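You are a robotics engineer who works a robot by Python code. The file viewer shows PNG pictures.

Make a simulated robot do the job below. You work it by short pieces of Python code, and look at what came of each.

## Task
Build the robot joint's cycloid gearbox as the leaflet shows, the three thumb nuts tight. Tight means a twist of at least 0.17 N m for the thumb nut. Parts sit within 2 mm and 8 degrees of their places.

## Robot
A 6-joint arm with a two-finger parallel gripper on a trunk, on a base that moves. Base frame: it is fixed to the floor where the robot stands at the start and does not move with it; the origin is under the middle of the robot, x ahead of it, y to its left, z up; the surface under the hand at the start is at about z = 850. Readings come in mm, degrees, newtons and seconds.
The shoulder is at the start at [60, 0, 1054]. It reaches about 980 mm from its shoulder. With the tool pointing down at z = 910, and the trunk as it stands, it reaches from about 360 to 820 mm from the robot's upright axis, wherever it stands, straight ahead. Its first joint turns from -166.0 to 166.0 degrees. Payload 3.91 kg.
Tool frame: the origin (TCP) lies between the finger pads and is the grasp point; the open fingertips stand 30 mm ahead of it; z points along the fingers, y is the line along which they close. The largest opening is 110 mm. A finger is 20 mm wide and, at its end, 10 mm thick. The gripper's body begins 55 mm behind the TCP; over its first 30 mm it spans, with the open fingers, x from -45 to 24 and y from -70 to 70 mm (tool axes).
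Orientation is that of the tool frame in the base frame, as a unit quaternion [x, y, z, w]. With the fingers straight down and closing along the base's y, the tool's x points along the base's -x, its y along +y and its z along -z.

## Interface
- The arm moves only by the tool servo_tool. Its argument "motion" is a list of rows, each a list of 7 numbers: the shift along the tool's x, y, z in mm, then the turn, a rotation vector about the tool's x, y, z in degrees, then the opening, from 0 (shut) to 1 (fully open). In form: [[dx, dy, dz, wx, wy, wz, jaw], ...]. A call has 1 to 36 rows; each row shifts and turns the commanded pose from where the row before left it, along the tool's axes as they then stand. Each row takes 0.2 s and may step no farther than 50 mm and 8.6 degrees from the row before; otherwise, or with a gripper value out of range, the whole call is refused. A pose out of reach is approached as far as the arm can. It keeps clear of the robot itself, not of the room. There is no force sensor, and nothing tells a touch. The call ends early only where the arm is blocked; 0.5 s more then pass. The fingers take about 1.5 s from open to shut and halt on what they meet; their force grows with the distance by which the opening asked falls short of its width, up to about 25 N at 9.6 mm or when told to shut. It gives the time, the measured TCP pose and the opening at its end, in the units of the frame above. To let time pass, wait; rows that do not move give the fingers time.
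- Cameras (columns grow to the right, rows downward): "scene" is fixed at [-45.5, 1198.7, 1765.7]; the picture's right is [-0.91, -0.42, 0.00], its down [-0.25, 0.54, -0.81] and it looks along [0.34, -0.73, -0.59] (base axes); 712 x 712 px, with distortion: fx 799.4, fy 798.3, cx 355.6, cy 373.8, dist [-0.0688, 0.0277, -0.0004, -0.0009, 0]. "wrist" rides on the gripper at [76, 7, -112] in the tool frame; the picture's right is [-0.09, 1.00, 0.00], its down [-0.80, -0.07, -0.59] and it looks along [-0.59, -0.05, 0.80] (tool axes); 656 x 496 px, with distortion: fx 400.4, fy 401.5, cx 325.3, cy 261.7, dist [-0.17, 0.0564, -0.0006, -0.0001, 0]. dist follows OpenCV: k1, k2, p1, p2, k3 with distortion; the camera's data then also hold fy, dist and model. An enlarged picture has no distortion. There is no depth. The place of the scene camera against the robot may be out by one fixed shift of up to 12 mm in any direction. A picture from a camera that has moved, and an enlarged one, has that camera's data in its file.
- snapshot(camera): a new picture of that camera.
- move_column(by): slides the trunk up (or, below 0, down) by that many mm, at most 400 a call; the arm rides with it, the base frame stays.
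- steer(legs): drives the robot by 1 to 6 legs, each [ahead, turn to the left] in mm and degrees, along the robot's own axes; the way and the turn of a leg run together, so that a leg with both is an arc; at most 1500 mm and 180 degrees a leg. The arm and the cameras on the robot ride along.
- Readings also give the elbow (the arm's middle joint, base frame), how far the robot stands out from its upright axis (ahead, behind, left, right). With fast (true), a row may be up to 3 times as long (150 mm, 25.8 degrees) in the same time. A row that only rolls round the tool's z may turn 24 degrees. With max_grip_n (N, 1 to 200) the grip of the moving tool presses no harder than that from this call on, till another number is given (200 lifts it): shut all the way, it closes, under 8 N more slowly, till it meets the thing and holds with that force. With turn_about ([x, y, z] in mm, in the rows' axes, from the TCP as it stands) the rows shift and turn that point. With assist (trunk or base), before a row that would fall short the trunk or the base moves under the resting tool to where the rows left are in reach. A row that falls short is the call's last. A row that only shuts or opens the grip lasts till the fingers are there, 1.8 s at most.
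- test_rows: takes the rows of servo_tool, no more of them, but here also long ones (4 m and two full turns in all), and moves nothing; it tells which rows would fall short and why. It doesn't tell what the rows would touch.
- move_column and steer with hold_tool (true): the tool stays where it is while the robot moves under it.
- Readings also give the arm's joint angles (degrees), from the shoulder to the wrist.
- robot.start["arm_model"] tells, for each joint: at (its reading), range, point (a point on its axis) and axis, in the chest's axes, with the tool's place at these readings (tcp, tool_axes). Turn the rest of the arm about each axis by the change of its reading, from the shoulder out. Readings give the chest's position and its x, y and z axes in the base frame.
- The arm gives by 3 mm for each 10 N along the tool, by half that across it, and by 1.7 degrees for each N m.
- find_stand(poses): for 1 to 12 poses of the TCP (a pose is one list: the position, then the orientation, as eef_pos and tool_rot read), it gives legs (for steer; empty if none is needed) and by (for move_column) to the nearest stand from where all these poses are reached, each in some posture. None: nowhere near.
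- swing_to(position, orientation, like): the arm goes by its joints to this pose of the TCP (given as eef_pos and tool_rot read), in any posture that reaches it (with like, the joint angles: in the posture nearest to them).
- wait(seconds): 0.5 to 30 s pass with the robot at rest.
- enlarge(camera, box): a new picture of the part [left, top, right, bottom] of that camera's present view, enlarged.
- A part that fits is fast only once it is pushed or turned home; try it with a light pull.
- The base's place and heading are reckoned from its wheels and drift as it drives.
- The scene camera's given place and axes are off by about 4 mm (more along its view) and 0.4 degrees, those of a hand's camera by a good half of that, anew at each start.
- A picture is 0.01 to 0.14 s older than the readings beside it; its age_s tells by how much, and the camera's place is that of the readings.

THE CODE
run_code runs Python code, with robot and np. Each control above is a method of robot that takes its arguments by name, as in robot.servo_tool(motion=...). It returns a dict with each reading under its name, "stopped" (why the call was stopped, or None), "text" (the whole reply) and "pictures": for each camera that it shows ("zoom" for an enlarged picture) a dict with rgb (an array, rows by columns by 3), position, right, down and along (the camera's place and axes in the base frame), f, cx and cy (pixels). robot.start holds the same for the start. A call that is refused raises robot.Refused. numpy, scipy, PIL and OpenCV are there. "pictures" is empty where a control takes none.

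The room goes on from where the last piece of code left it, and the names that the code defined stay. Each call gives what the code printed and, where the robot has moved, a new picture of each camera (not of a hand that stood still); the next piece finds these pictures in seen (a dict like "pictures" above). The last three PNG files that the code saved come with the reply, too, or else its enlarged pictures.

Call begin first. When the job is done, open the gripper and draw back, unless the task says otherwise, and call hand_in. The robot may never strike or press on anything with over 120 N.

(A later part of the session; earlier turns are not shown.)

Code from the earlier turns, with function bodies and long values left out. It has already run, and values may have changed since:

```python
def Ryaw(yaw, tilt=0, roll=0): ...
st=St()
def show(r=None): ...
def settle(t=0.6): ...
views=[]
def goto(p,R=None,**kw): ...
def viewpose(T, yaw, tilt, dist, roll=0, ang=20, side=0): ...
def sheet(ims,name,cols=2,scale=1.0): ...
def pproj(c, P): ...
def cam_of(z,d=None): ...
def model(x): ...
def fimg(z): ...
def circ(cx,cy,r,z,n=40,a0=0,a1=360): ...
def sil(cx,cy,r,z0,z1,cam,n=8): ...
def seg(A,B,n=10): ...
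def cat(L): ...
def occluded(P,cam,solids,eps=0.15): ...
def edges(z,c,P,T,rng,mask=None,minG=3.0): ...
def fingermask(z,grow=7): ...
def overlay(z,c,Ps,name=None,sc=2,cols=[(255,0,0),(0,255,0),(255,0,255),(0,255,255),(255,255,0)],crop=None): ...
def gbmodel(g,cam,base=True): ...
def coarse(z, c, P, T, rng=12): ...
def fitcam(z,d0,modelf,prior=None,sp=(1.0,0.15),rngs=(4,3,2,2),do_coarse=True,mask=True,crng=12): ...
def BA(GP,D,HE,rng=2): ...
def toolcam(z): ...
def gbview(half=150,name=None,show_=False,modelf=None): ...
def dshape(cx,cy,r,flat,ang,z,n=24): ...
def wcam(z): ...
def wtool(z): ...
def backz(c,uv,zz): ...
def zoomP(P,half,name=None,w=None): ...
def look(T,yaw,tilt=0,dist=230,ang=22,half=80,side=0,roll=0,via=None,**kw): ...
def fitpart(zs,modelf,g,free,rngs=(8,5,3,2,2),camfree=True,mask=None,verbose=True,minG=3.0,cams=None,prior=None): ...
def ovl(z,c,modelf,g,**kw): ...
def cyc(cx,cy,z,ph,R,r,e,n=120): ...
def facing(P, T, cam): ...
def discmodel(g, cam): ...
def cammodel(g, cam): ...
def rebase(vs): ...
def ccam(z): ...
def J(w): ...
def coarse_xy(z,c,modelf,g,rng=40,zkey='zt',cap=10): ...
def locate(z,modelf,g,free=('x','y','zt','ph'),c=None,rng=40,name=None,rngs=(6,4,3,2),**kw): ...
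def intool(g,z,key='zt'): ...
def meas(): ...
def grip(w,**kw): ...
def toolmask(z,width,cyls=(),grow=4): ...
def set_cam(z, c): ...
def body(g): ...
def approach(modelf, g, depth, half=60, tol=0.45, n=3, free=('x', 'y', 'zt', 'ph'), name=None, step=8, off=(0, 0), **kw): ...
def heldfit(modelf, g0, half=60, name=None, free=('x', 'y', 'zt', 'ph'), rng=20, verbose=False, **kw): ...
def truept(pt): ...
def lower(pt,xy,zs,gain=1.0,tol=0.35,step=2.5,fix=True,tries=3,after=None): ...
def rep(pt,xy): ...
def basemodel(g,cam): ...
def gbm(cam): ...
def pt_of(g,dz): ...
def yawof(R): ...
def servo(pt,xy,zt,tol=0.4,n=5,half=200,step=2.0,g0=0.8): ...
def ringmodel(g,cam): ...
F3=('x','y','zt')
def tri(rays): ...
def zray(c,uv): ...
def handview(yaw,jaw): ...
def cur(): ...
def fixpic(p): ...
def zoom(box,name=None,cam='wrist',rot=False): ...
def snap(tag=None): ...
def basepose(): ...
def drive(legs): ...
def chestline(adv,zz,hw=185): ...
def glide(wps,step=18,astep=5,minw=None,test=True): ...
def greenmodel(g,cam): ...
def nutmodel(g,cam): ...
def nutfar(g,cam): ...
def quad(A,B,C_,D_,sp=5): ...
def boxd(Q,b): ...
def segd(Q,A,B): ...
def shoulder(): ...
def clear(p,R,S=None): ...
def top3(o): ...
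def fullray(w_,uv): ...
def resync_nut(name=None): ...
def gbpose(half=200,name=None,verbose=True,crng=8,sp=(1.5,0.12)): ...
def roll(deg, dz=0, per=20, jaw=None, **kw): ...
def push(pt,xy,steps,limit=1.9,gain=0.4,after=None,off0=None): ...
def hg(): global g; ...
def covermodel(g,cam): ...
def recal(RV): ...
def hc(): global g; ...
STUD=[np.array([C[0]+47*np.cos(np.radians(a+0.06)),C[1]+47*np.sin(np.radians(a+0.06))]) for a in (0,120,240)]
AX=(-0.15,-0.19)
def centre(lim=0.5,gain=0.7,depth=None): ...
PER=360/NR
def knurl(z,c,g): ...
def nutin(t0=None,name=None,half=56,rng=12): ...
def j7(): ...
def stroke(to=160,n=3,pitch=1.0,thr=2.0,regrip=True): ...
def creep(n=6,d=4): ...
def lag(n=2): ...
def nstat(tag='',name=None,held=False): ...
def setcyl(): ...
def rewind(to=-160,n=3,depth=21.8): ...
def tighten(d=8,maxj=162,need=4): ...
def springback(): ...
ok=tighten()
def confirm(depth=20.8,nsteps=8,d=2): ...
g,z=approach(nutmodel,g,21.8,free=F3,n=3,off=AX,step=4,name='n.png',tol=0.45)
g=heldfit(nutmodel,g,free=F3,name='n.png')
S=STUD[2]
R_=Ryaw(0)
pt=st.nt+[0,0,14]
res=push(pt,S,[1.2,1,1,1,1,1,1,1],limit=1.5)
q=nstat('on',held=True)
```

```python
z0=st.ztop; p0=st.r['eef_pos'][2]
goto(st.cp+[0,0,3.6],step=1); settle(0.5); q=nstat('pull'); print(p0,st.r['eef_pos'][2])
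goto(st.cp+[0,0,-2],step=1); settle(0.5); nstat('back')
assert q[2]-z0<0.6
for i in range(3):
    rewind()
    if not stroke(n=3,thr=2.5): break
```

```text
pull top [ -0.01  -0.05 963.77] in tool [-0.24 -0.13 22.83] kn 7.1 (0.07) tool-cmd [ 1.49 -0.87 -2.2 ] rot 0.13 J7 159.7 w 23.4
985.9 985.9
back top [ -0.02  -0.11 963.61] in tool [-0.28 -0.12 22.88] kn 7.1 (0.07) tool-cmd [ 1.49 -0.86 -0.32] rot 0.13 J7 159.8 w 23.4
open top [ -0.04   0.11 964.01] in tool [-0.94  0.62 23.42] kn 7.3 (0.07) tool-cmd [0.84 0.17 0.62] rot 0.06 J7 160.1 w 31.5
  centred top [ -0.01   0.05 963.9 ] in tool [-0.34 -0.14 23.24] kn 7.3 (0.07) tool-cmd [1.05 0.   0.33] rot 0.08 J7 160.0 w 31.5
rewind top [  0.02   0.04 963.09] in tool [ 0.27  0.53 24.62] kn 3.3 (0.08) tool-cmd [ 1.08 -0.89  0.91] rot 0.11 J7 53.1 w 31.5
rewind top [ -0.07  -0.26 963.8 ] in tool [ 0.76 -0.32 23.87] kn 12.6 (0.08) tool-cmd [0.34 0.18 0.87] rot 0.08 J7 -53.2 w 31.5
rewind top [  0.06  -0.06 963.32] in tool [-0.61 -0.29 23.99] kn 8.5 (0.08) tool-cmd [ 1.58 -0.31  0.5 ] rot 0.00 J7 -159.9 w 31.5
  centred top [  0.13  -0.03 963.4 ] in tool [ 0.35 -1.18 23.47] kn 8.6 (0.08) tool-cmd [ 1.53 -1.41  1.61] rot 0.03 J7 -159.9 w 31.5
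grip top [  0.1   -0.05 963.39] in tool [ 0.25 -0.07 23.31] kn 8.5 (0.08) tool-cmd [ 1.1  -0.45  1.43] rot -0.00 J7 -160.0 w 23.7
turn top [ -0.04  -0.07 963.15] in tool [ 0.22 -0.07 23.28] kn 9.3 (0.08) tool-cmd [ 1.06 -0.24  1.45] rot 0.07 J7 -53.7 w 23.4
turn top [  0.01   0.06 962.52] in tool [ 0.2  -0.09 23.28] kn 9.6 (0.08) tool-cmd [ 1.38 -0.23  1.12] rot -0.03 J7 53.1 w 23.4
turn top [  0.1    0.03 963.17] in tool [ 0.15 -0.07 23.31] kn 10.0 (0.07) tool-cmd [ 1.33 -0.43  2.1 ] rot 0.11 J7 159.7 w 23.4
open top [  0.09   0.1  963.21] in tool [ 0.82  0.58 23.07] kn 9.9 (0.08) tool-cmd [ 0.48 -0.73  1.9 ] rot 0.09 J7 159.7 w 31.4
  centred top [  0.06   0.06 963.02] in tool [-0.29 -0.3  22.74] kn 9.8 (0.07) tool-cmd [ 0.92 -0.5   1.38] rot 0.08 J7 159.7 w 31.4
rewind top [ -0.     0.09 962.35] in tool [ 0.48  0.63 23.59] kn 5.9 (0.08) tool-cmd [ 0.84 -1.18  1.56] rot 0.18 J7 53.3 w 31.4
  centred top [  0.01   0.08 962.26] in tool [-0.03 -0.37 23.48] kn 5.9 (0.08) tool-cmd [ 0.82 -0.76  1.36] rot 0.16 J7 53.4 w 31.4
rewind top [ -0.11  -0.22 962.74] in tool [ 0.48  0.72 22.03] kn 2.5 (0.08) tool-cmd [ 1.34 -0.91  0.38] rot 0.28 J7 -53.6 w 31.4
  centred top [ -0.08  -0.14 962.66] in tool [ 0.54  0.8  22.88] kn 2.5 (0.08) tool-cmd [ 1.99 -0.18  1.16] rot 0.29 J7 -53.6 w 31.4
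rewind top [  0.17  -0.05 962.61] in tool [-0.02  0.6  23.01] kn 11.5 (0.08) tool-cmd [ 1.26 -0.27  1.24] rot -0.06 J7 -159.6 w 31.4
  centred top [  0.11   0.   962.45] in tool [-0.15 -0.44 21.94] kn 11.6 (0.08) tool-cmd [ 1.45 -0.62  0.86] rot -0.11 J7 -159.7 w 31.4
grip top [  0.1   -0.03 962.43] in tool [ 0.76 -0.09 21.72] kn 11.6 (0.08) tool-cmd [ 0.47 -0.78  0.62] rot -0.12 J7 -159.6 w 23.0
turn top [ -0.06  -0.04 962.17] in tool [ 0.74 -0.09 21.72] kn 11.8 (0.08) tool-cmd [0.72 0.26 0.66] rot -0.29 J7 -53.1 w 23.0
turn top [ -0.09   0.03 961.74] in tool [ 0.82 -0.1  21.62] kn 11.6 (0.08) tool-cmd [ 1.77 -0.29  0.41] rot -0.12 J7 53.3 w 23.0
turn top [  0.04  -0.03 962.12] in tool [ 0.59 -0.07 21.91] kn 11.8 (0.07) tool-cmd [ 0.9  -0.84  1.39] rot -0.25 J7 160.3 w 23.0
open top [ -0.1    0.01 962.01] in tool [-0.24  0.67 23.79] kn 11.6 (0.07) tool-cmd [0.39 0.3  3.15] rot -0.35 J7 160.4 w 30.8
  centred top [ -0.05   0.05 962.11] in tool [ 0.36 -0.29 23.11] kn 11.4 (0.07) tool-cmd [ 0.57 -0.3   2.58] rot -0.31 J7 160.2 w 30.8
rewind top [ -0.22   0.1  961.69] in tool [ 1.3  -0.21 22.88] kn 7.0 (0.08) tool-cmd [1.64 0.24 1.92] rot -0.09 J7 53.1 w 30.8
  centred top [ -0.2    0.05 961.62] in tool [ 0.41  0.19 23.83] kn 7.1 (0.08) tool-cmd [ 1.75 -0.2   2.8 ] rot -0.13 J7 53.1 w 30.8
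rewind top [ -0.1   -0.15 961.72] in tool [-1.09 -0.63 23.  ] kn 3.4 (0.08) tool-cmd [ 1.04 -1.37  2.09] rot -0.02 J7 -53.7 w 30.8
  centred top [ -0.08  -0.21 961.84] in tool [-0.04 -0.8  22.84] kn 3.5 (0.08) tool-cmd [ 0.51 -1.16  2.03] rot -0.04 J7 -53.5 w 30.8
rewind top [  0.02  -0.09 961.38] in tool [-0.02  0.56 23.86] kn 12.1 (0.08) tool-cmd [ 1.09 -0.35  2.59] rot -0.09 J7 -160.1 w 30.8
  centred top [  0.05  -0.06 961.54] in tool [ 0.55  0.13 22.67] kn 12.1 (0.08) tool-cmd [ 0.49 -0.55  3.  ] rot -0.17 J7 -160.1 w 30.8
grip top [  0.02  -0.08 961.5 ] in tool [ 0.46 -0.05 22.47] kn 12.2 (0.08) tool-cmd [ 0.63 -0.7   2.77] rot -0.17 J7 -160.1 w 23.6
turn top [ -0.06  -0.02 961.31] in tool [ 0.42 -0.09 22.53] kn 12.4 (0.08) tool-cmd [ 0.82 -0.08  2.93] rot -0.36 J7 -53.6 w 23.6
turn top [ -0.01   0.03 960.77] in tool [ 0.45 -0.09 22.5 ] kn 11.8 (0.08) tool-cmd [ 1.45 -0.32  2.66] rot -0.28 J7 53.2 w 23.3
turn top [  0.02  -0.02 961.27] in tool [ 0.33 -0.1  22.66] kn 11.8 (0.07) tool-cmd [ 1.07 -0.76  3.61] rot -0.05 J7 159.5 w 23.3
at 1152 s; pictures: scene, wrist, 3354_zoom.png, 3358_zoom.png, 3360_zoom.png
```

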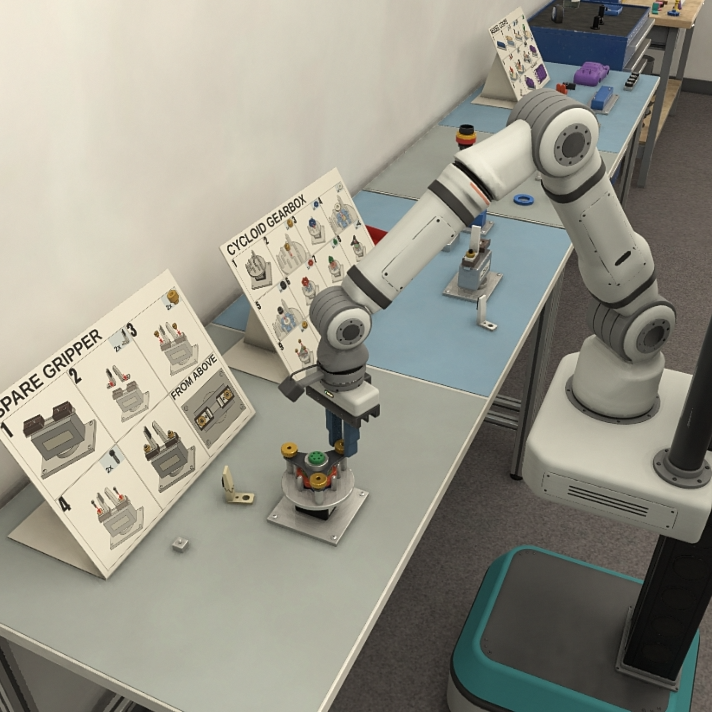

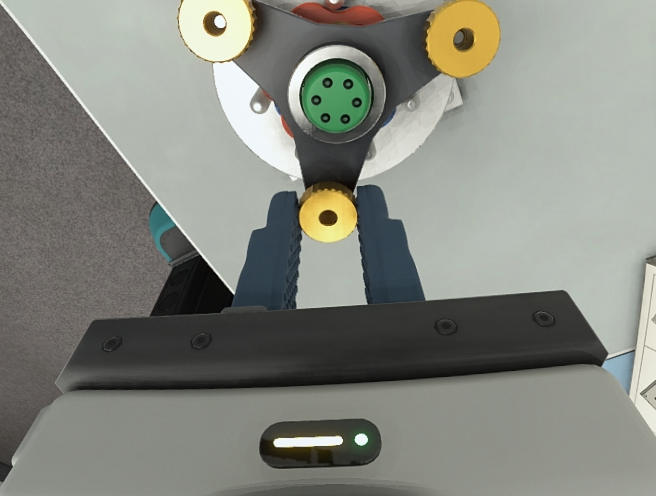

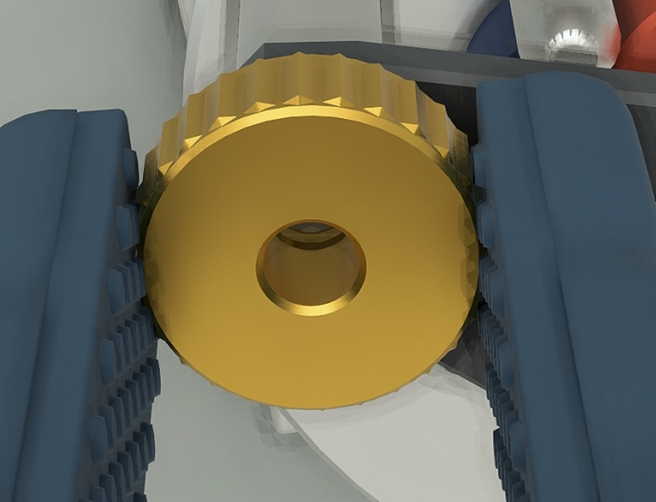

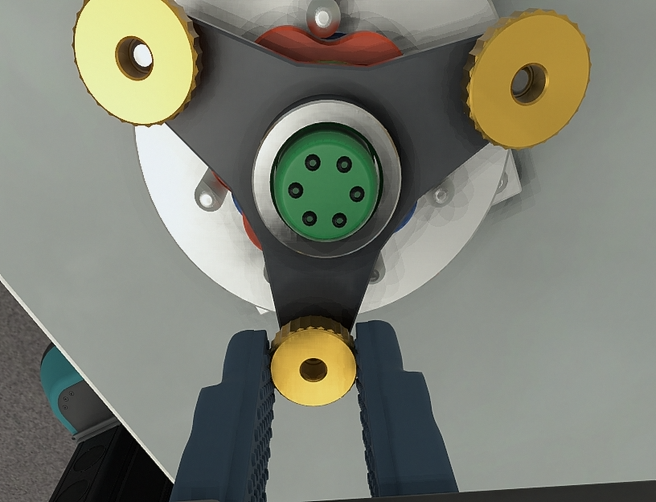

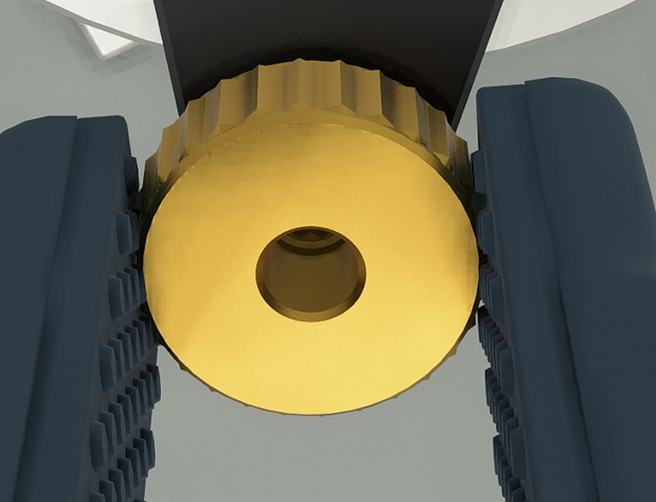

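```python
rewind(depth=21); grip(0); settle(0.5); nstat('grip')
roll(96,dz=0.27,per=12); settle(0.5); nstat('turn')
ok=tighten(); print(ok)
if ok:
    springback(); confirm()
```

```text
open top [ -0.03  -0.09 961.12] in tool [ 0.2  -0.18 22.5 ] kn 11.8 (0.07) tool-cmd [ 1.14 -0.74  3.3 ] rot -0.03 J7 159.5 w 31.6
rewind top [ -0.1    0.03 960.5 ] in tool [ 0.08  0.42 22.05] kn 8.2 (0.08) tool-cmd [ 0.89 -0.82  2.24] rot -0.11 J7 53.3 w 31.6
rewind top [ -0.04  -0.24 961.02] in tool [-0.36 -0.57 22.18] kn 4.7 (0.08) tool-cmd [ 0.54 -0.99  2.89] rot 0.04 J7 -53.2 w 31.6
rewind top [ -0.02  -0.08 960.5 ] in tool [-0.07 -1.03 22.84] kn 0.2 (0.08) tool-cmd [ 1.55 -1.28  3.04] rot -0.07 J7 -159.8 w 31.6
  centred top [ -0.01  -0.07 960.49] in tool [-0.32  0.34 20.74] kn 0.5 (0.08) tool-cmd [ 1.35 -0.49  2.2 ] rot -0.10 J7 -159.6 w 31.6
grip top [ -0.05  -0.06 960.51] in tool [-0.41 -0.08 20.6 ] kn 0.4 (0.08) tool-cmd [ 1.58 -0.81  2.09] rot -0.12 J7 -159.6 w 23.4
turn top [ -0.03  -0.15 960.69] in tool [-0.14 -0.06 20.21] kn 1.4 (0.08) tool-cmd [ 1.19 -1.19  2.14] rot -0.07 J7 -63.6 w 23.4
start top [ -0.03  -0.15 960.67] in tool [-0.14 -0.06 20.21] kn 1.5 (0.08) tool-cmd [ 1.19 -1.19  2.13] rot -0.07 J7 -63.6 w 23.4
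hand 8.0 nut 8.0 (sum 8) lag -0.10 top 960.67 [-0.12 -0.06 20.18] w 23.4 J7 -55.6
hand 7.9 nut 7.8 (sum 16) lag 0.01 top 960.74 [-0.07 -0.07 20.1 ] w 23.4 J7 -47.6
hand 8.1 nut 8.0 (sum 24) lag -0.11 top 960.85 [ 0.01 -0.05 20.  ] w 23.4 J7 -39.5
hand 7.9 nut 7.6 (sum 31) lag 0.00 top 960.71 [-0.06 -0.06 20.2 ] w 23.4 J7 -31.8
hand 8.0 nut 7.9 (sum 39) lag 0.01 top 960.67 [ 0.02 -0.06 20.09] w 23.4 J7 -23.6
Traceback (most recent call last):
  File "code139", line 3, in <module>
    ok=tighten(); print(ok)
  File "code130", line 5, in tighten
    with contextlib.redirect_stdout(io.StringIO()): nstat()
                                                    ~~~~~^^
  File "code125", line 7, in nstat
    if not held and (np.hypot(q[0],q[1])>1.2 or abs(q[2]-st.ztop)>1.5 or a<0.04): raise RuntimeError('nut fit doubtful')
                                                                                  ^^^^^^^^^^^^^^^^^^^^^^^^^^^^^^^^^^^^^^
RuntimeError: nut fit doubtful
at 1171 s; pictures: scene, wrist, 3438_zoom.png, 3442_zoom.png, 3444_zoom.png
```

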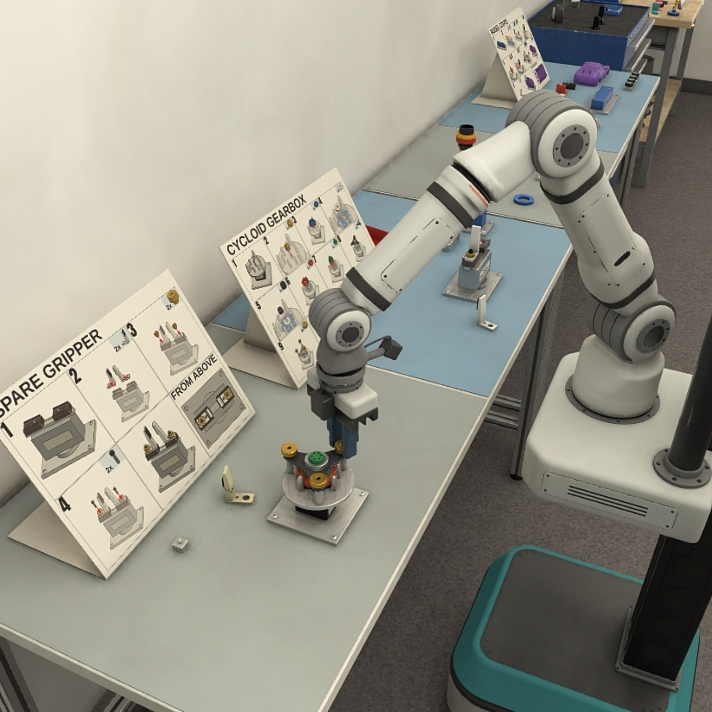

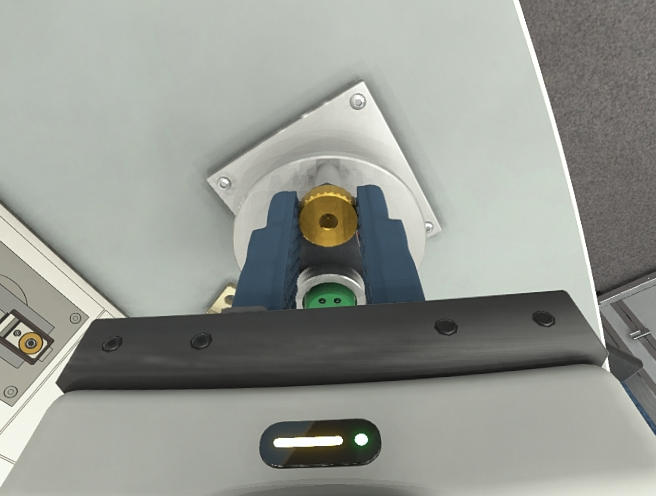

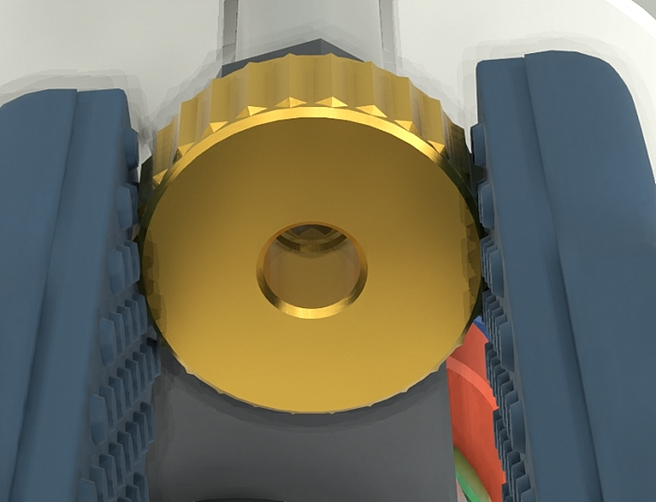

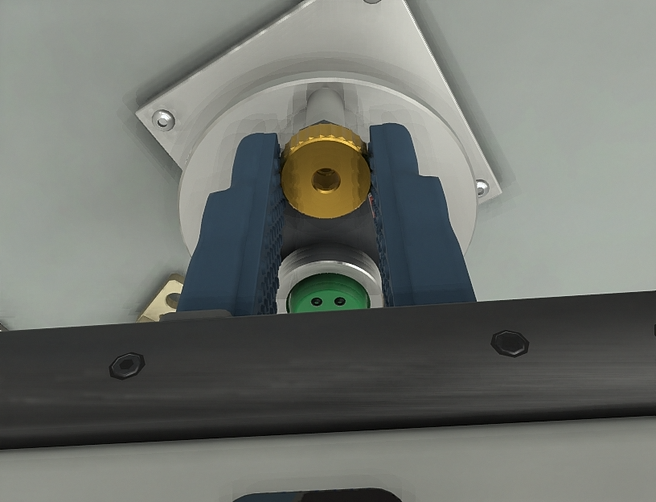

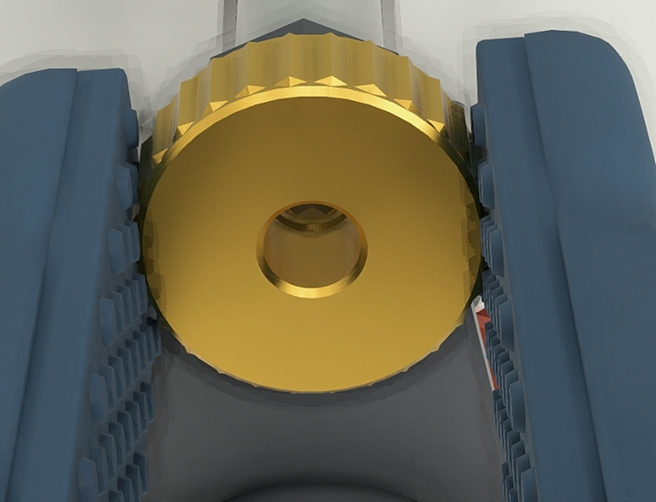

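```python
def ryaw(): return yawof(cur()[1])
def tighten(d=8,maxj=162,need=4):
    t,k0,_=nutin([0,-0.07,20.1]); y0=ryaw(); cnt=0; tot=0
    while j7()+d<maxj:
        roll(d,dz=0 if cnt else d/360,per=d); settle(0.5); nutin()
        y=ryaw(); dy=-((y-y0+180)%360-180); dk=(st.kn-k0+2.5)%PER-2.5; k0,y0=st.kn,y; tot+=dy-dk
        print('hand %.1f nut %.1f (sum %.0f)'%(dy,dy-dk,tot),'lag %.2f'%((y-yawof(st.cR)+180)%360-180),st.nt,'amp %.2f'%st.ka,'w',st.r['width'],'J7',j7())
        assert st.ka>0.04
        if dy-dk<0.25*dy: cnt+=1; d=4
        else: cnt=0
        if cnt>=need: return True
    return False
ok=tighten(); print(ok)
st.ztop=960.2
if ok:
    springback(); confirm()
```

```text
hand 8.1 nut 7.1 (sum 7) lag -0.11 [-0.   -0.1  20.43] amp 0.08 w 23.3 J7 -7.7
hand 8.0 nut 3.9 (sum 11) lag -0.10 [ 0.71 -0.1  20.47] amp 0.08 w 23.2 J7 0.4
hand 7.8 nut 7.4 (sum 18) lag 0.13 [ 0.68 -0.12 20.44] amp 0.08 w 23.2 J7 8.4
hand 8.1 nut 7.0 (sum 25) lag 0.08 [ 0.61 -0.11 20.65] amp 0.08 w 22.8 J7 16.0
hand 7.8 nut 7.3 (sum 33) lag 0.27 [ 0.51 -0.12 20.71] amp 0.08 w 22.8 J7 24.0
hand 8.3 nut 7.6 (sum 40) lag 0.01 [ 0.28 -0.13 20.87] amp 0.08 w 22.8 J7 32.4
hand 7.8 nut 7.3 (sum 48) lag 0.18 [ 0.15 -0.14 20.93] amp 0.08 w 22.8 J7 40.4
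hand 7.8 nut 6.8 (sum 54) lag 0.38 [-0.02 -0.13 20.97] amp 0.08 w 22.8 J7 48.1
hand 8.1 nut 7.7 (sum 62) lag 0.24 [-0.18 -0.14 21.1 ] amp 0.07 w 22.8 J7 56.5
hand 8.2 nut 7.2 (sum 69) lag 0.06 [-0.33 -0.12 21.06] amp 0.07 w 23.0 J7 64.6
hand 7.8 nut 7.0 (sum 76) lag 0.26 [-0.39 -0.11 21.03] amp 0.07 w 23.0 J7 72.1
hand 8.1 nut 8.0 (sum 84) lag 0.20 [-0.38 -0.11 21.01] amp 0.07 w 23.0 J7 80.2
hand 8.1 nut 7.6 (sum 92) lag 0.12 [-0.39 -0.12 21.04] amp 0.07 w 23.0 J7 88.3
hand 7.9 nut 7.2 (sum 99) lag 0.20 [-0.42 -0.1  21.1 ] amp 0.07 w 23.0 J7 96.2
hand 8.0 nut 7.6 (sum 107) lag 0.15 [-0.5  -0.12 21.18] amp 0.07 w 23.0 J7 104.2
hand 8.1 nut 2.0 (sum 109) lag 0.09 [-0.51 -0.12 21.53] amp 0.07 w 23.6 J7 112.1
hand 7.9 nut 0.1 (sum 109) lag 0.18 [-0.77 -0.1  21.7 ] amp 0.07 w 23.6 J7 120.0
hand 3.9 nut -0.0 (sum 109) lag 0.26 [-0.95 -0.09 21.74] amp 0.07 w 23.4 J7 124.0
hand 3.9 nut -0.3 (sum 109) lag 0.34 [-1.09 -0.08 21.83] amp 0.07 w 22.9 J7 128.0
hand 4.1 nut 0.6 (sum 109) lag 0.20 [-0.41 -0.07 21.78] amp 0.07 w 22.9 J7 131.9
True
lag [0.24] [-0.24] joint 131.9 132.4 twist ~0.28 N m
open top [  0.02  -0.01 960.13] in tool [-0.24  0.69 21.43] kn 2.6 (0.07) tool-cmd [ 0.53 -0.8   3.32] rot -0.24 J7 132.4 w 30.7
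  centred top [  0.05   0.04 960.16] in tool [-0.71 -0.43 21.12] kn 2.5 (0.07) tool-cmd [ 1.02 -0.19  3.48] rot -0.23 J7 132.4 w 30.7
  centred top [  0.05   0.02 960.19] in tool [-0.44 -0.07 20.64] kn 2.6 (0.07) tool-cmd [ 0.81 -0.1   3.25] rot -0.22 J7 132.4 w 30.7
grip top [  0.05   0.06 960.15] in tool [-0.5  -0.08 20.42] kn 2.8 (0.07) tool-cmd [0.82 0.02 3.  ] rot -0.24 J7 132.4 w 23.0
hand 1.5 nut 0.6 (sum 0.6) lag-free 0.44 [-0.45 -0.06 20.4 ] w 23.0 J7 134.0
hand 1.9 nut 0.5 (sum 1.2) lag-free 0.54 [-0.22 -0.09 20.52] w 23.1 J7 135.7
hand 2.1 nut 0.7 (sum 1.9) lag-free 0.43 [-0.16 -0.1  20.59] w 23.1 J7 138.0
hand 1.9 nut 0.7 (sum 2.5) lag-free 0.49 [-0.29 -0.12 20.71] w 23.2 J7 139.8
hand 2.1 nut 0.6 (sum 3.2) lag-free 0.41 [-0.41 -0.12 20.86] w 23.0 J7 141.9
hand 1.9 nut 0.7 (sum 3.8) lag-free 0.55 [-0.54 -0.12 20.99] w 23.1 J7 143.7
hand 2.0 nut 0.2 (sum 4.1) lag-free 0.52 [-0.68 -0.12 21.14] w 23.5 J7 145.7
lag [0.3] [-0.31] joint 145.7 146.3 twist ~0.36 N m
open top [ -0.11   0.02 960.42] in tool [-0.35  0.44 22.16] kn 12.6 (0.07) tool-cmd [ 0.36 -0.05  5.  ] rot -0.30 J7 146.3 w 31.2
at 1207 s; pictures: scene, wrist, 3607_zoom.png, 3609_zoom.png, 3611_zoom.png
```

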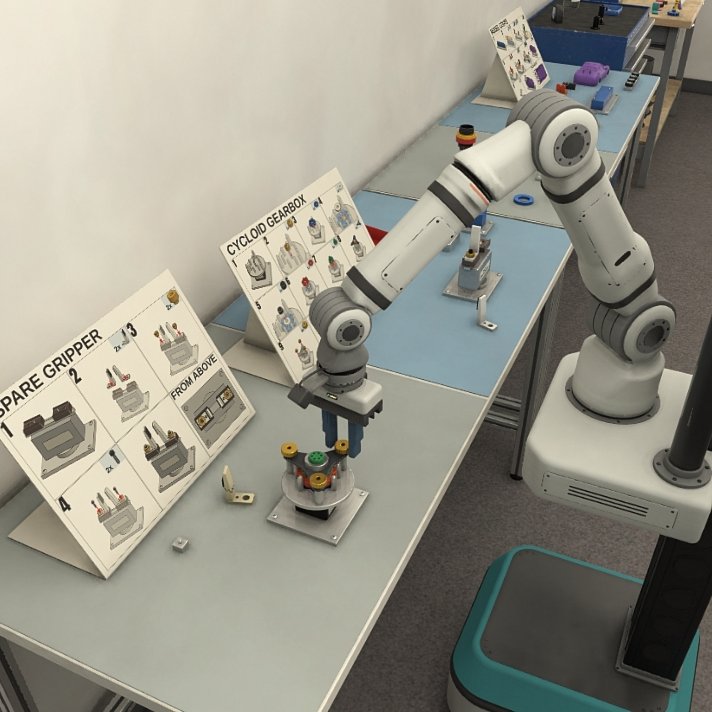

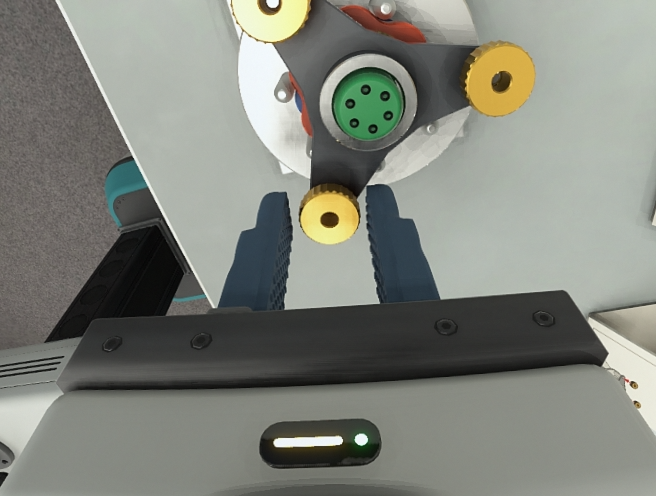

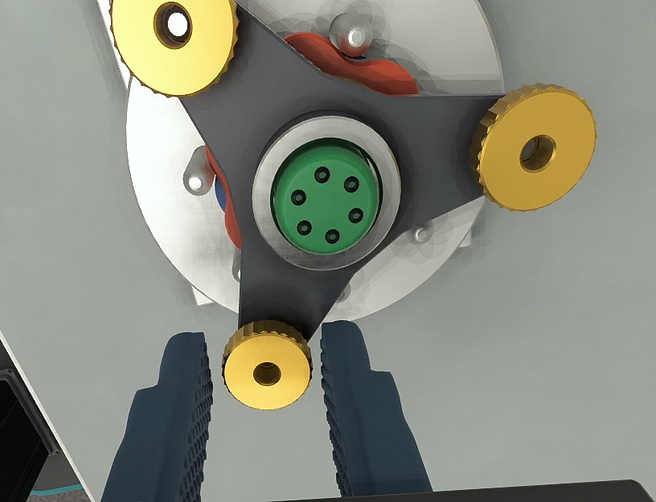

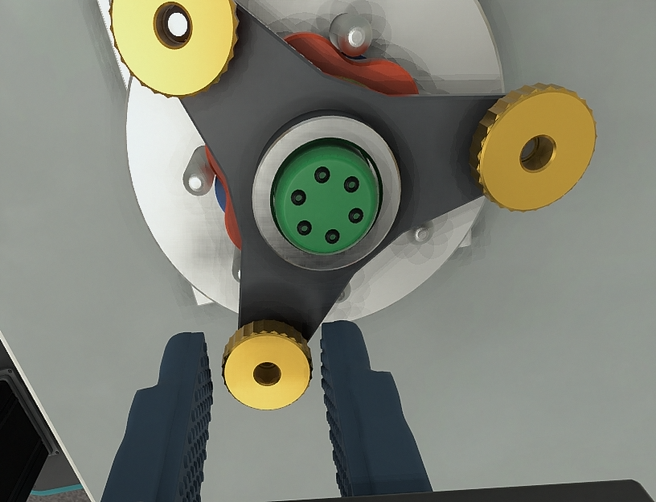

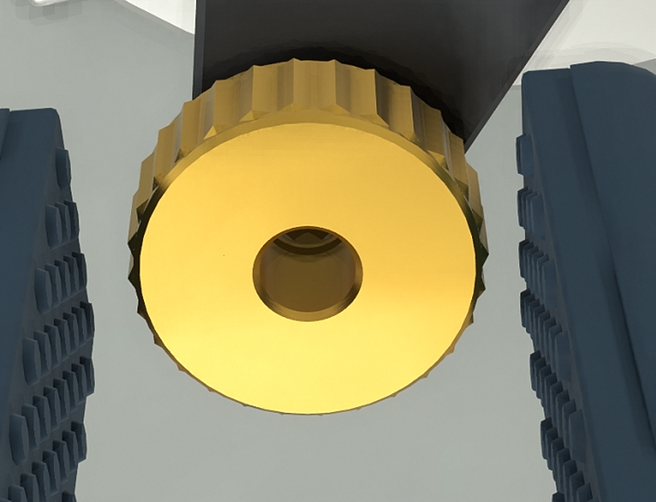

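```python
goto(st.cp+[0,0,14],step=4); st.cyls=[]
st.stack=st.stack+[(S[0],S[1],13,952,960.5),(S[0],S[1],7,946,952.5)]
goto(st.cp+[0,0,12],step=8)
roll(47-j7(),per=20); settle(0.7); gbpose(); recal([views[-1]])
def visit(i,yaw):
    global S
    S=STUD[i]; st.ztop=960.2
    goto([S[0],S[1],1006],Ryaw(yaw),step=14); settle(0.7); nstat('above')
    centre(0.5,gain=0.9,depth=36); centre(0.6,gain=0.8,depth=35)
    assert np.hypot(st.nt[0],st.nt[1])<1.3
    goto(st.cp+[0,0,-(st.nt[2]-22)],step=3); settle(0.6); nstat('down')
visit(1,0); confirm()
```

```text
pnp res 0.17 n 208 tool [ 360.29  382.36 1007.76] tool-cmd [ 0.47 -0.72  4.19] rot-cmd [ 0.    0.06 -0.12]
read [-0.02 -0.03  0.02] [ 1.02 -0.5   0.  ] cmd [ 0.    0.06 -0.12] [ 0.47 -0.72  4.19]
above top [ -0.09   0.16 960.36] in tool [ 0.72 -1.21 45.02] kn 1.4 (0.10) tool-cmd [ 0.72  1.5  -0.62] rot 0.02 J7 53.1 w 31.2
  centred top [ -0.13   0.16 960.31] in tool [-1.49  1.09 37.5 ] kn 1.5 (0.09) tool-cmd [-0.76  0.12 -0.06] rot 0.02 J7 53.2 w 31.2
  centred top [ -0.1    0.12 960.24] in tool [-1.1   0.82 35.3 ] kn 1.5 (0.09) tool-cmd [-1.4  -0.7  -0.34] rot 0.04 J7 53.2 w 31.2
Traceback (most recent call last):
  File "code141", line 12, in <module>
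    visit(1,0); confirm()
    ~~~~~^^^^^
  File "code141", line 10, in visit
    assert np.hypot(st.nt[0],st.nt[1])<1.3
           ^^^^^^^^^^^^^^^^^^^^^^^^^^^^^^^
AssertionError
at 1218 s; pictures: scene, wrist, 3634_zoom.png, 3639_zoom.png, 3641_zoom.png
```

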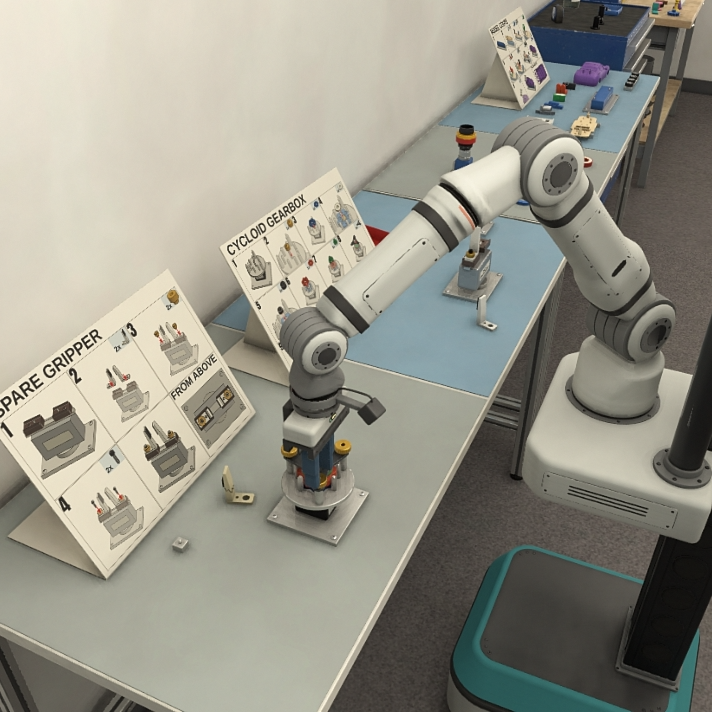

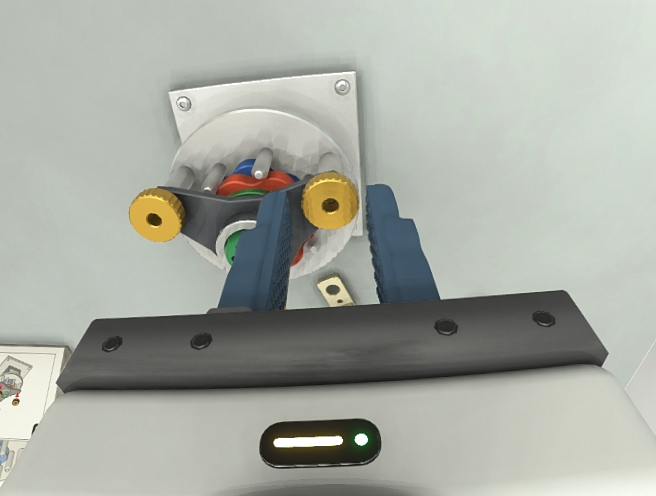

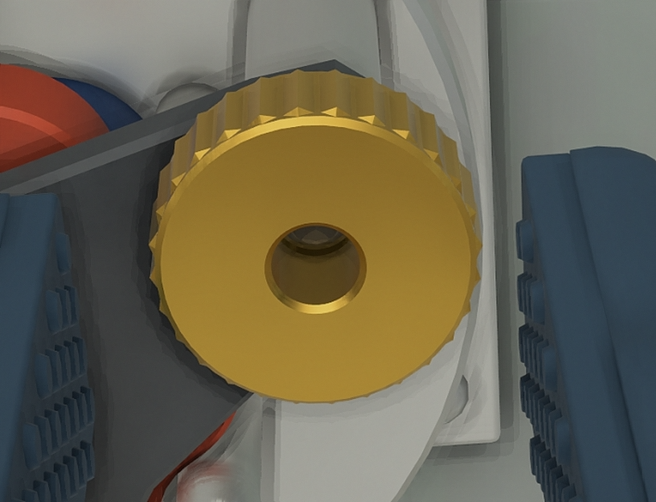

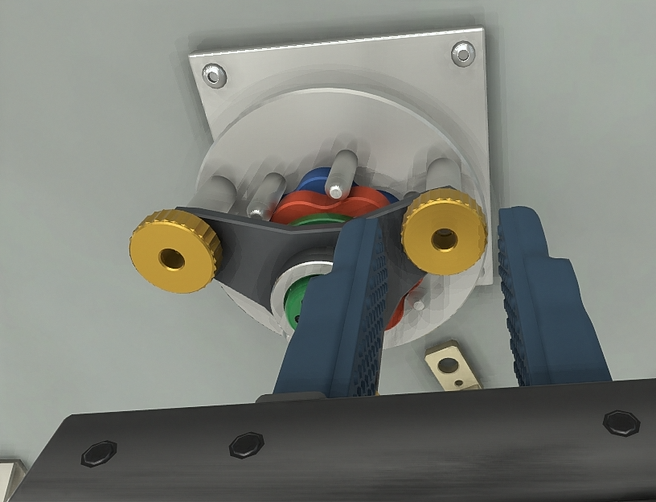

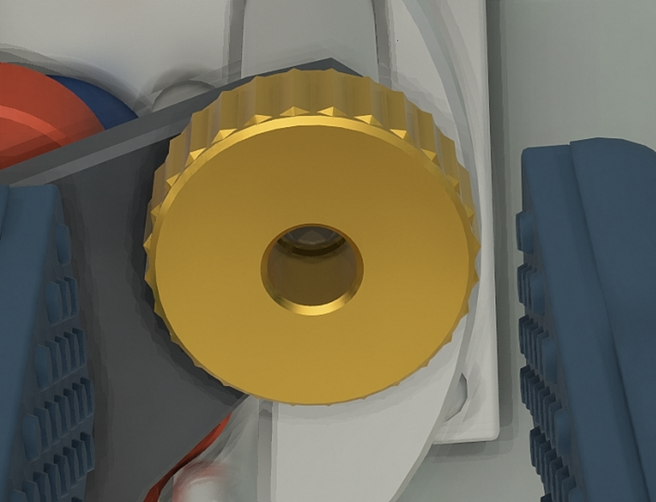

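```python
def down():
    for k in range(4):
        if np.hypot(st.nt[0]-AX[0],st.nt[1]-AX[1])<0.8: break
        centre(0.5,gain=0.55,depth=35)
    assert np.hypot(st.nt[0],st.nt[1])<1.3
    goto(st.cp+[0,0,-(st.nt[2]-22)],step=3); settle(0.6); nstat('down')
def up():
    centre(0.9,gain=0.55); goto(st.cp+[0,0,14],step=4); goto(st.cp+[0,0,12],step=8); settle(0.5)
down(); confirm(); up()
S=STUD[0]; st.ztop=960.2
goto([S[0],S[1],1006],Ryaw(-35),step=14); settle(0.7); nstat('above')
centre(0.5,gain=0.6,depth=33); down(); confirm(); up()
```

```text
centred top [ -0.1    0.17 960.3 ] in tool [-0.08 -0.22 34.74] kn 1.4 (0.09) tool-cmd [-0.93 -0.14 -0.68] rot 0.00 J7 53.1 w 31.2
down top [ -0.09   0.13 960.28] in tool [ 0.89  0.09 22.23] kn 1.4 (0.08) tool-cmd [ 0.04 -0.55 -0.47] rot 0.01 J7 53.0 w 31.2
  centred top [ -0.01   0.11 960.13] in tool [ 0.54 -1.05 21.84] kn 1.4 (0.08) tool-cmd [ 0.49  0.38 -0.02] rot 0.02 J7 53.1 w 31.2
  centred top [ -0.05   0.08 960.14] in tool [-0.19  0.47 21.39] kn 1.4 (0.07) tool-cmd [ 0.21 -0.58  0.28] rot 0.02 J7 53.1 w 31.2
grip top [ -0.03   0.11 960.15] in tool [-0.17 -0.09 21.13] kn 1.4 (0.07) tool-cmd [0.25 0.01 0.03] rot 0.03 J7 53.1 w 23.4
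hand 1.6 nut 0.5 (sum 0.5) lag-free 0.37 [-0.15 -0.11 21.11] w 23.4 J7 54.7
hand 1.9 nut 0.4 (sum 0.9) lag-free 0.44 [ 0.06 -0.11 21.13] w 23.6 J7 56.7
hand 2.1 nut 0.4 (sum 1.3) lag-free 0.32 [ 0.27 -0.1  21.14] w 23.6 J7 58.7
hand 2.0 nut 0.3 (sum 1.6) lag-free 0.35 [-0.12 -0.11 21.22] w 23.5 J7 60.8
hand 1.9 nut 0.2 (sum 1.8) lag-free 0.45 [-0.33 -0.09 21.2 ] w 23.8 J7 62.7
lag [0.47] [-0.06] joint 62.7 63.2 twist ~0.31 N m
open top [ -0.05   0.09 960.29] in tool [-0.25 -0.13 19.82] kn 9.6 (0.07) tool-cmd [ 0.14  0.01 -1.14] rot -0.06 J7 63.2 w 30.7
above top [ -0.08   0.13 960.35] in tool [ 0.91  0.6  45.4 ] kn 9.6 (0.13) tool-cmd [ 0.49 -0.65 -0.25] rot 0.23 J7 80.0 w 30.7
  centred top [ -0.06   0.19 960.62] in tool [-1.11 -1.52 38.43] kn 9.9 (0.10) tool-cmd [0.34 1.49 0.48] rot 0.22 J7 80.2 w 30.7
  centred top [ -0.09   0.19 960.59] in tool [-0.46 -0.39 36.46] kn 9.8 (0.10) tool-cmd [0.15 1.08 0.37] rot 0.23 J7 80.1 w 30.7
down top [ -0.03   0.05 960.14] in tool [ 0.31 -0.64 21.36] kn 10.1 (0.07) tool-cmd [ 0.92  0.64 -0.72] rot 0.23 J7 80.0 w 30.7
  centred top [ -0.02   0.07 960.07] in tool [ 0.22 -0.33 20.94] kn 10.1 (0.08) tool-cmd [ 1.11  0.53 -0.82] rot 0.23 J7 80.0 w 30.7
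grip top [ -0.04   0.04 959.97] in tool [ 0.3  -0.13 20.59] kn 10.1 (0.07) tool-cmd [ 1.05  0.3  -1.26] rot 0.24 J7 80.0 w 23.4
hand 1.8 nut 0.1 (sum 0.1) lag-free 0.21 [ 0.19 -0.13 20.62] w 23.7 J7 81.9
hand 2.2 nut 0.2 (sum 0.3) lag-free 0.03 [-0.23 -0.14 20.65] w 23.5 J7 84.2
hand 1.9 nut 0.0 (sum 0.3) lag-free 0.10 [-0.63 -0.1  20.64] w 23.7 J7 86.4
hand 2.2 nut 0.2 (sum 0.5) lag-free -0.11 [-0.65 -0.09 20.52] w 23.4 J7 88.3
hand 2.0 nut 0.0 (sum 0.5) lag-free -0.07 [-0.52 -0.09 20.57] w 23.3 J7 90.2
hand 1.9 nut 0.2 (sum 0.7) lag-free 0.02 [-0.81 -0.11 20.71] w 23.2 J7 92.2
hand 1.9 nut 0.0 (sum 0.7) lag-free 0.07 [-0.57 -0.12 20.72] w 23.1 J7 94.1
hand 2.1 nut -0.2 (sum 0.5) lag-free -0.01 [-0.68 -0.09 20.9 ] w 22.8 J7 96.3
lag [0.22] [0.16] joint 96.3 96.4 twist ~0.04 N m
open top [  0.05   0.01 960.03] in tool [-0.7  -0.25 21.7 ] kn 12.7 (0.07) tool-cmd [ 0.46  1.01 -0.09] rot 0.16 J7 96.4 w 30.9
at 1256 s; pictures: scene, wrist, 3820_zoom.png, 3822_zoom.png, 3824_zoom.png
```

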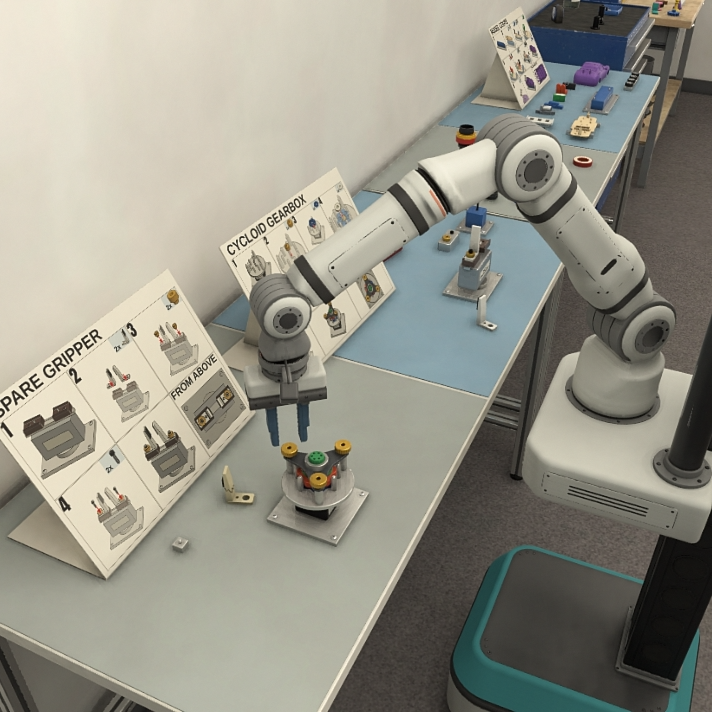

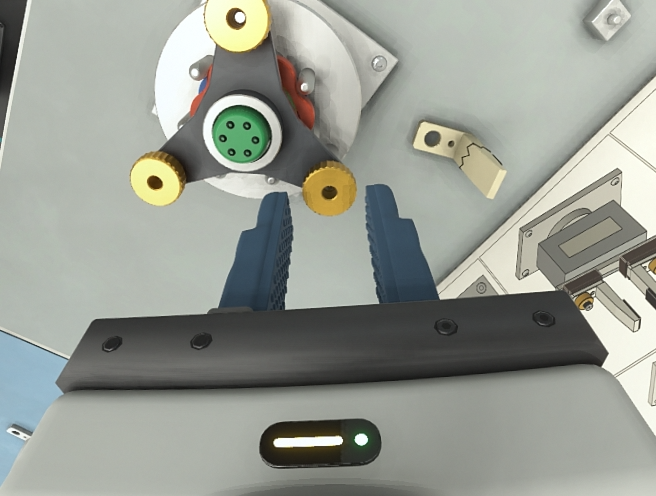

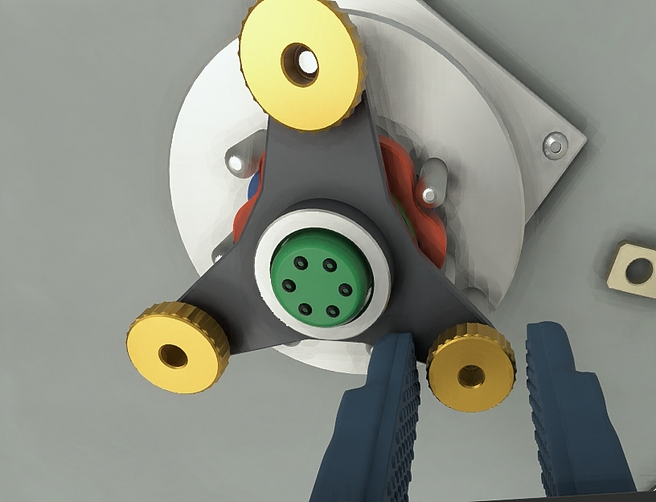

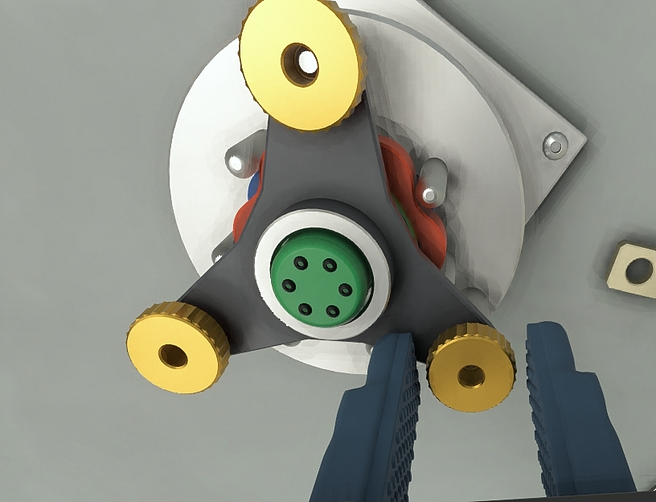

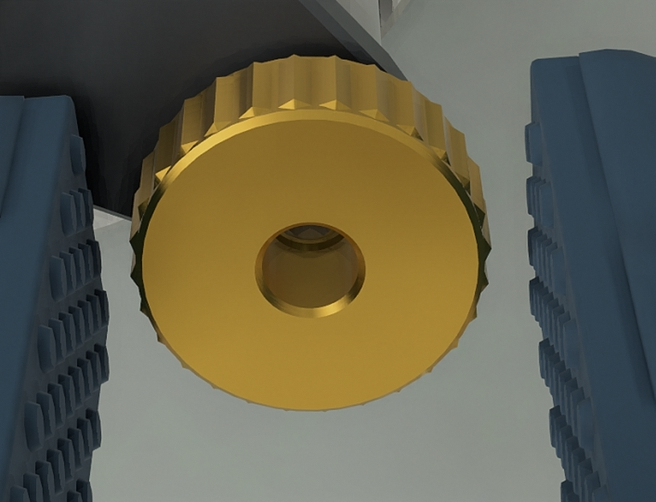

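```python
nstat('above'); centre(0.5,gain=0.6,depth=34); down(); confirm(nsteps=12); up()
```

```text
above top [  0.05   0.06 960.2 ] in tool [-0.68  0.54 46.86] kn 12.2 (0.12) tool-cmd [-0.17  0.64 -0.76] rot 0.19 J7 96.4 w 30.9
  centred top [  0.08   0.01 960.06] in tool [ 0.08  0.01 39.64] kn 12.3 (0.11) tool-cmd [ 0.23  0.29 -0.4 ] rot 0.18 J7 96.3 w 30.9
down top [  0.02   0.02 960.  ] in tool [-0.68 -0.36 22.66] kn 12.8 (0.07) tool-cmd [-0.03  1.06  0.2 ] rot 0.21 J7 96.4 w 30.9
  centred top [  0.02   0.04 960.05] in tool [ 0.13  0.56 20.84] kn 12.8 (0.07) tool-cmd [-0.36  0.23 -0.27] rot 0.19 J7 96.3 w 30.9
  centred top [  0.05   0.04 960.04] in tool [-0.1  -0.57 20.33] kn 12.8 (0.07) tool-cmd [ 0.11  0.64 -0.77] rot 0.19 J7 96.3 w 30.9
grip top [  0.06   0.05 960.07] in tool [-0.07 -0.1  19.98] kn 12.8 (0.07) tool-cmd [-0.19  0.34 -1.08] rot 0.16 J7 96.3 w 23.0
hand 1.8 nut 0.3 (sum 0.3) lag-free 0.19 [ 0.19 -0.14 20.07] w 23.0 J7 98.0
hand 1.8 nut 0.4 (sum 0.7) lag-free 0.41 [ 0.5  -0.15 20.01] w 22.7 J7 99.8
hand 2.2 nut 0.8 (sum 1.4) lag-free 0.24 [ 0.77 -0.16 20.08] w 23.2 J7 101.9
hand 2.1 nut 1.1 (sum 2.5) lag-free 0.10 [ 0.86 -0.13 20.23] w 23.2 J7 104.3
hand 2.1 nut 1.6 (sum 4.0) lag-free 0.04 [ 0.95 -0.12 20.03] w 23.2 J7 106.0
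hand 1.9 nut 1.8 (sum 5.8) lag-free 0.15 [ 0.89 -0.14 20.12] w 23.2 J7 108.0
hand 1.8 nut 1.9 (sum 7.7) lag-free 0.37 [ 0.8  -0.15 20.25] w 23.2 J7 109.8
hand 2.0 nut 1.5 (sum 9.2) lag-free 0.36 [ 0.8  -0.14 20.28] w 23.3 J7 112.0
hand 2.1 nut 0.7 (sum 9.8) lag-free 0.27 [ 0.99 -0.14 20.17] w 23.3 J7 113.8
hand 1.9 nut 0.5 (sum 10.4) lag-free 0.34 [ 0.7  -0.15 20.28] w 23.4 J7 115.8
hand 2.4 nut 0.4 (sum 10.8) lag-free -0.04 [ 0.25 -0.14 20.36] w 23.5 J7 118.4
hand 1.8 nut 0.2 (sum 10.9) lag-free 0.17 [ 0.01 -0.14 20.34] w 23.8 J7 120.1
lag [0.36] [0.12] joint 120.1 120.5 twist ~0.14 N m
open top [  0.09   0.03 959.92] in tool [-1.23 -1.21 21.78] kn 0.0 (0.07) tool-cmd [0.66 1.79 0.56] rot 0.12 J7 120.5 w 31.5
  centred top [  0.06  -0.01 959.89] in tool [-0.09 -0.56 21.61] kn 0.0 (0.08) tool-cmd [0.69 1.2  0.36] rot 0.11 J7 120.4 w 31.5
at 1282 s; pictures: scene, wrist, 3952_zoom.png, 3957_zoom.png, 3959_zoom.png
```

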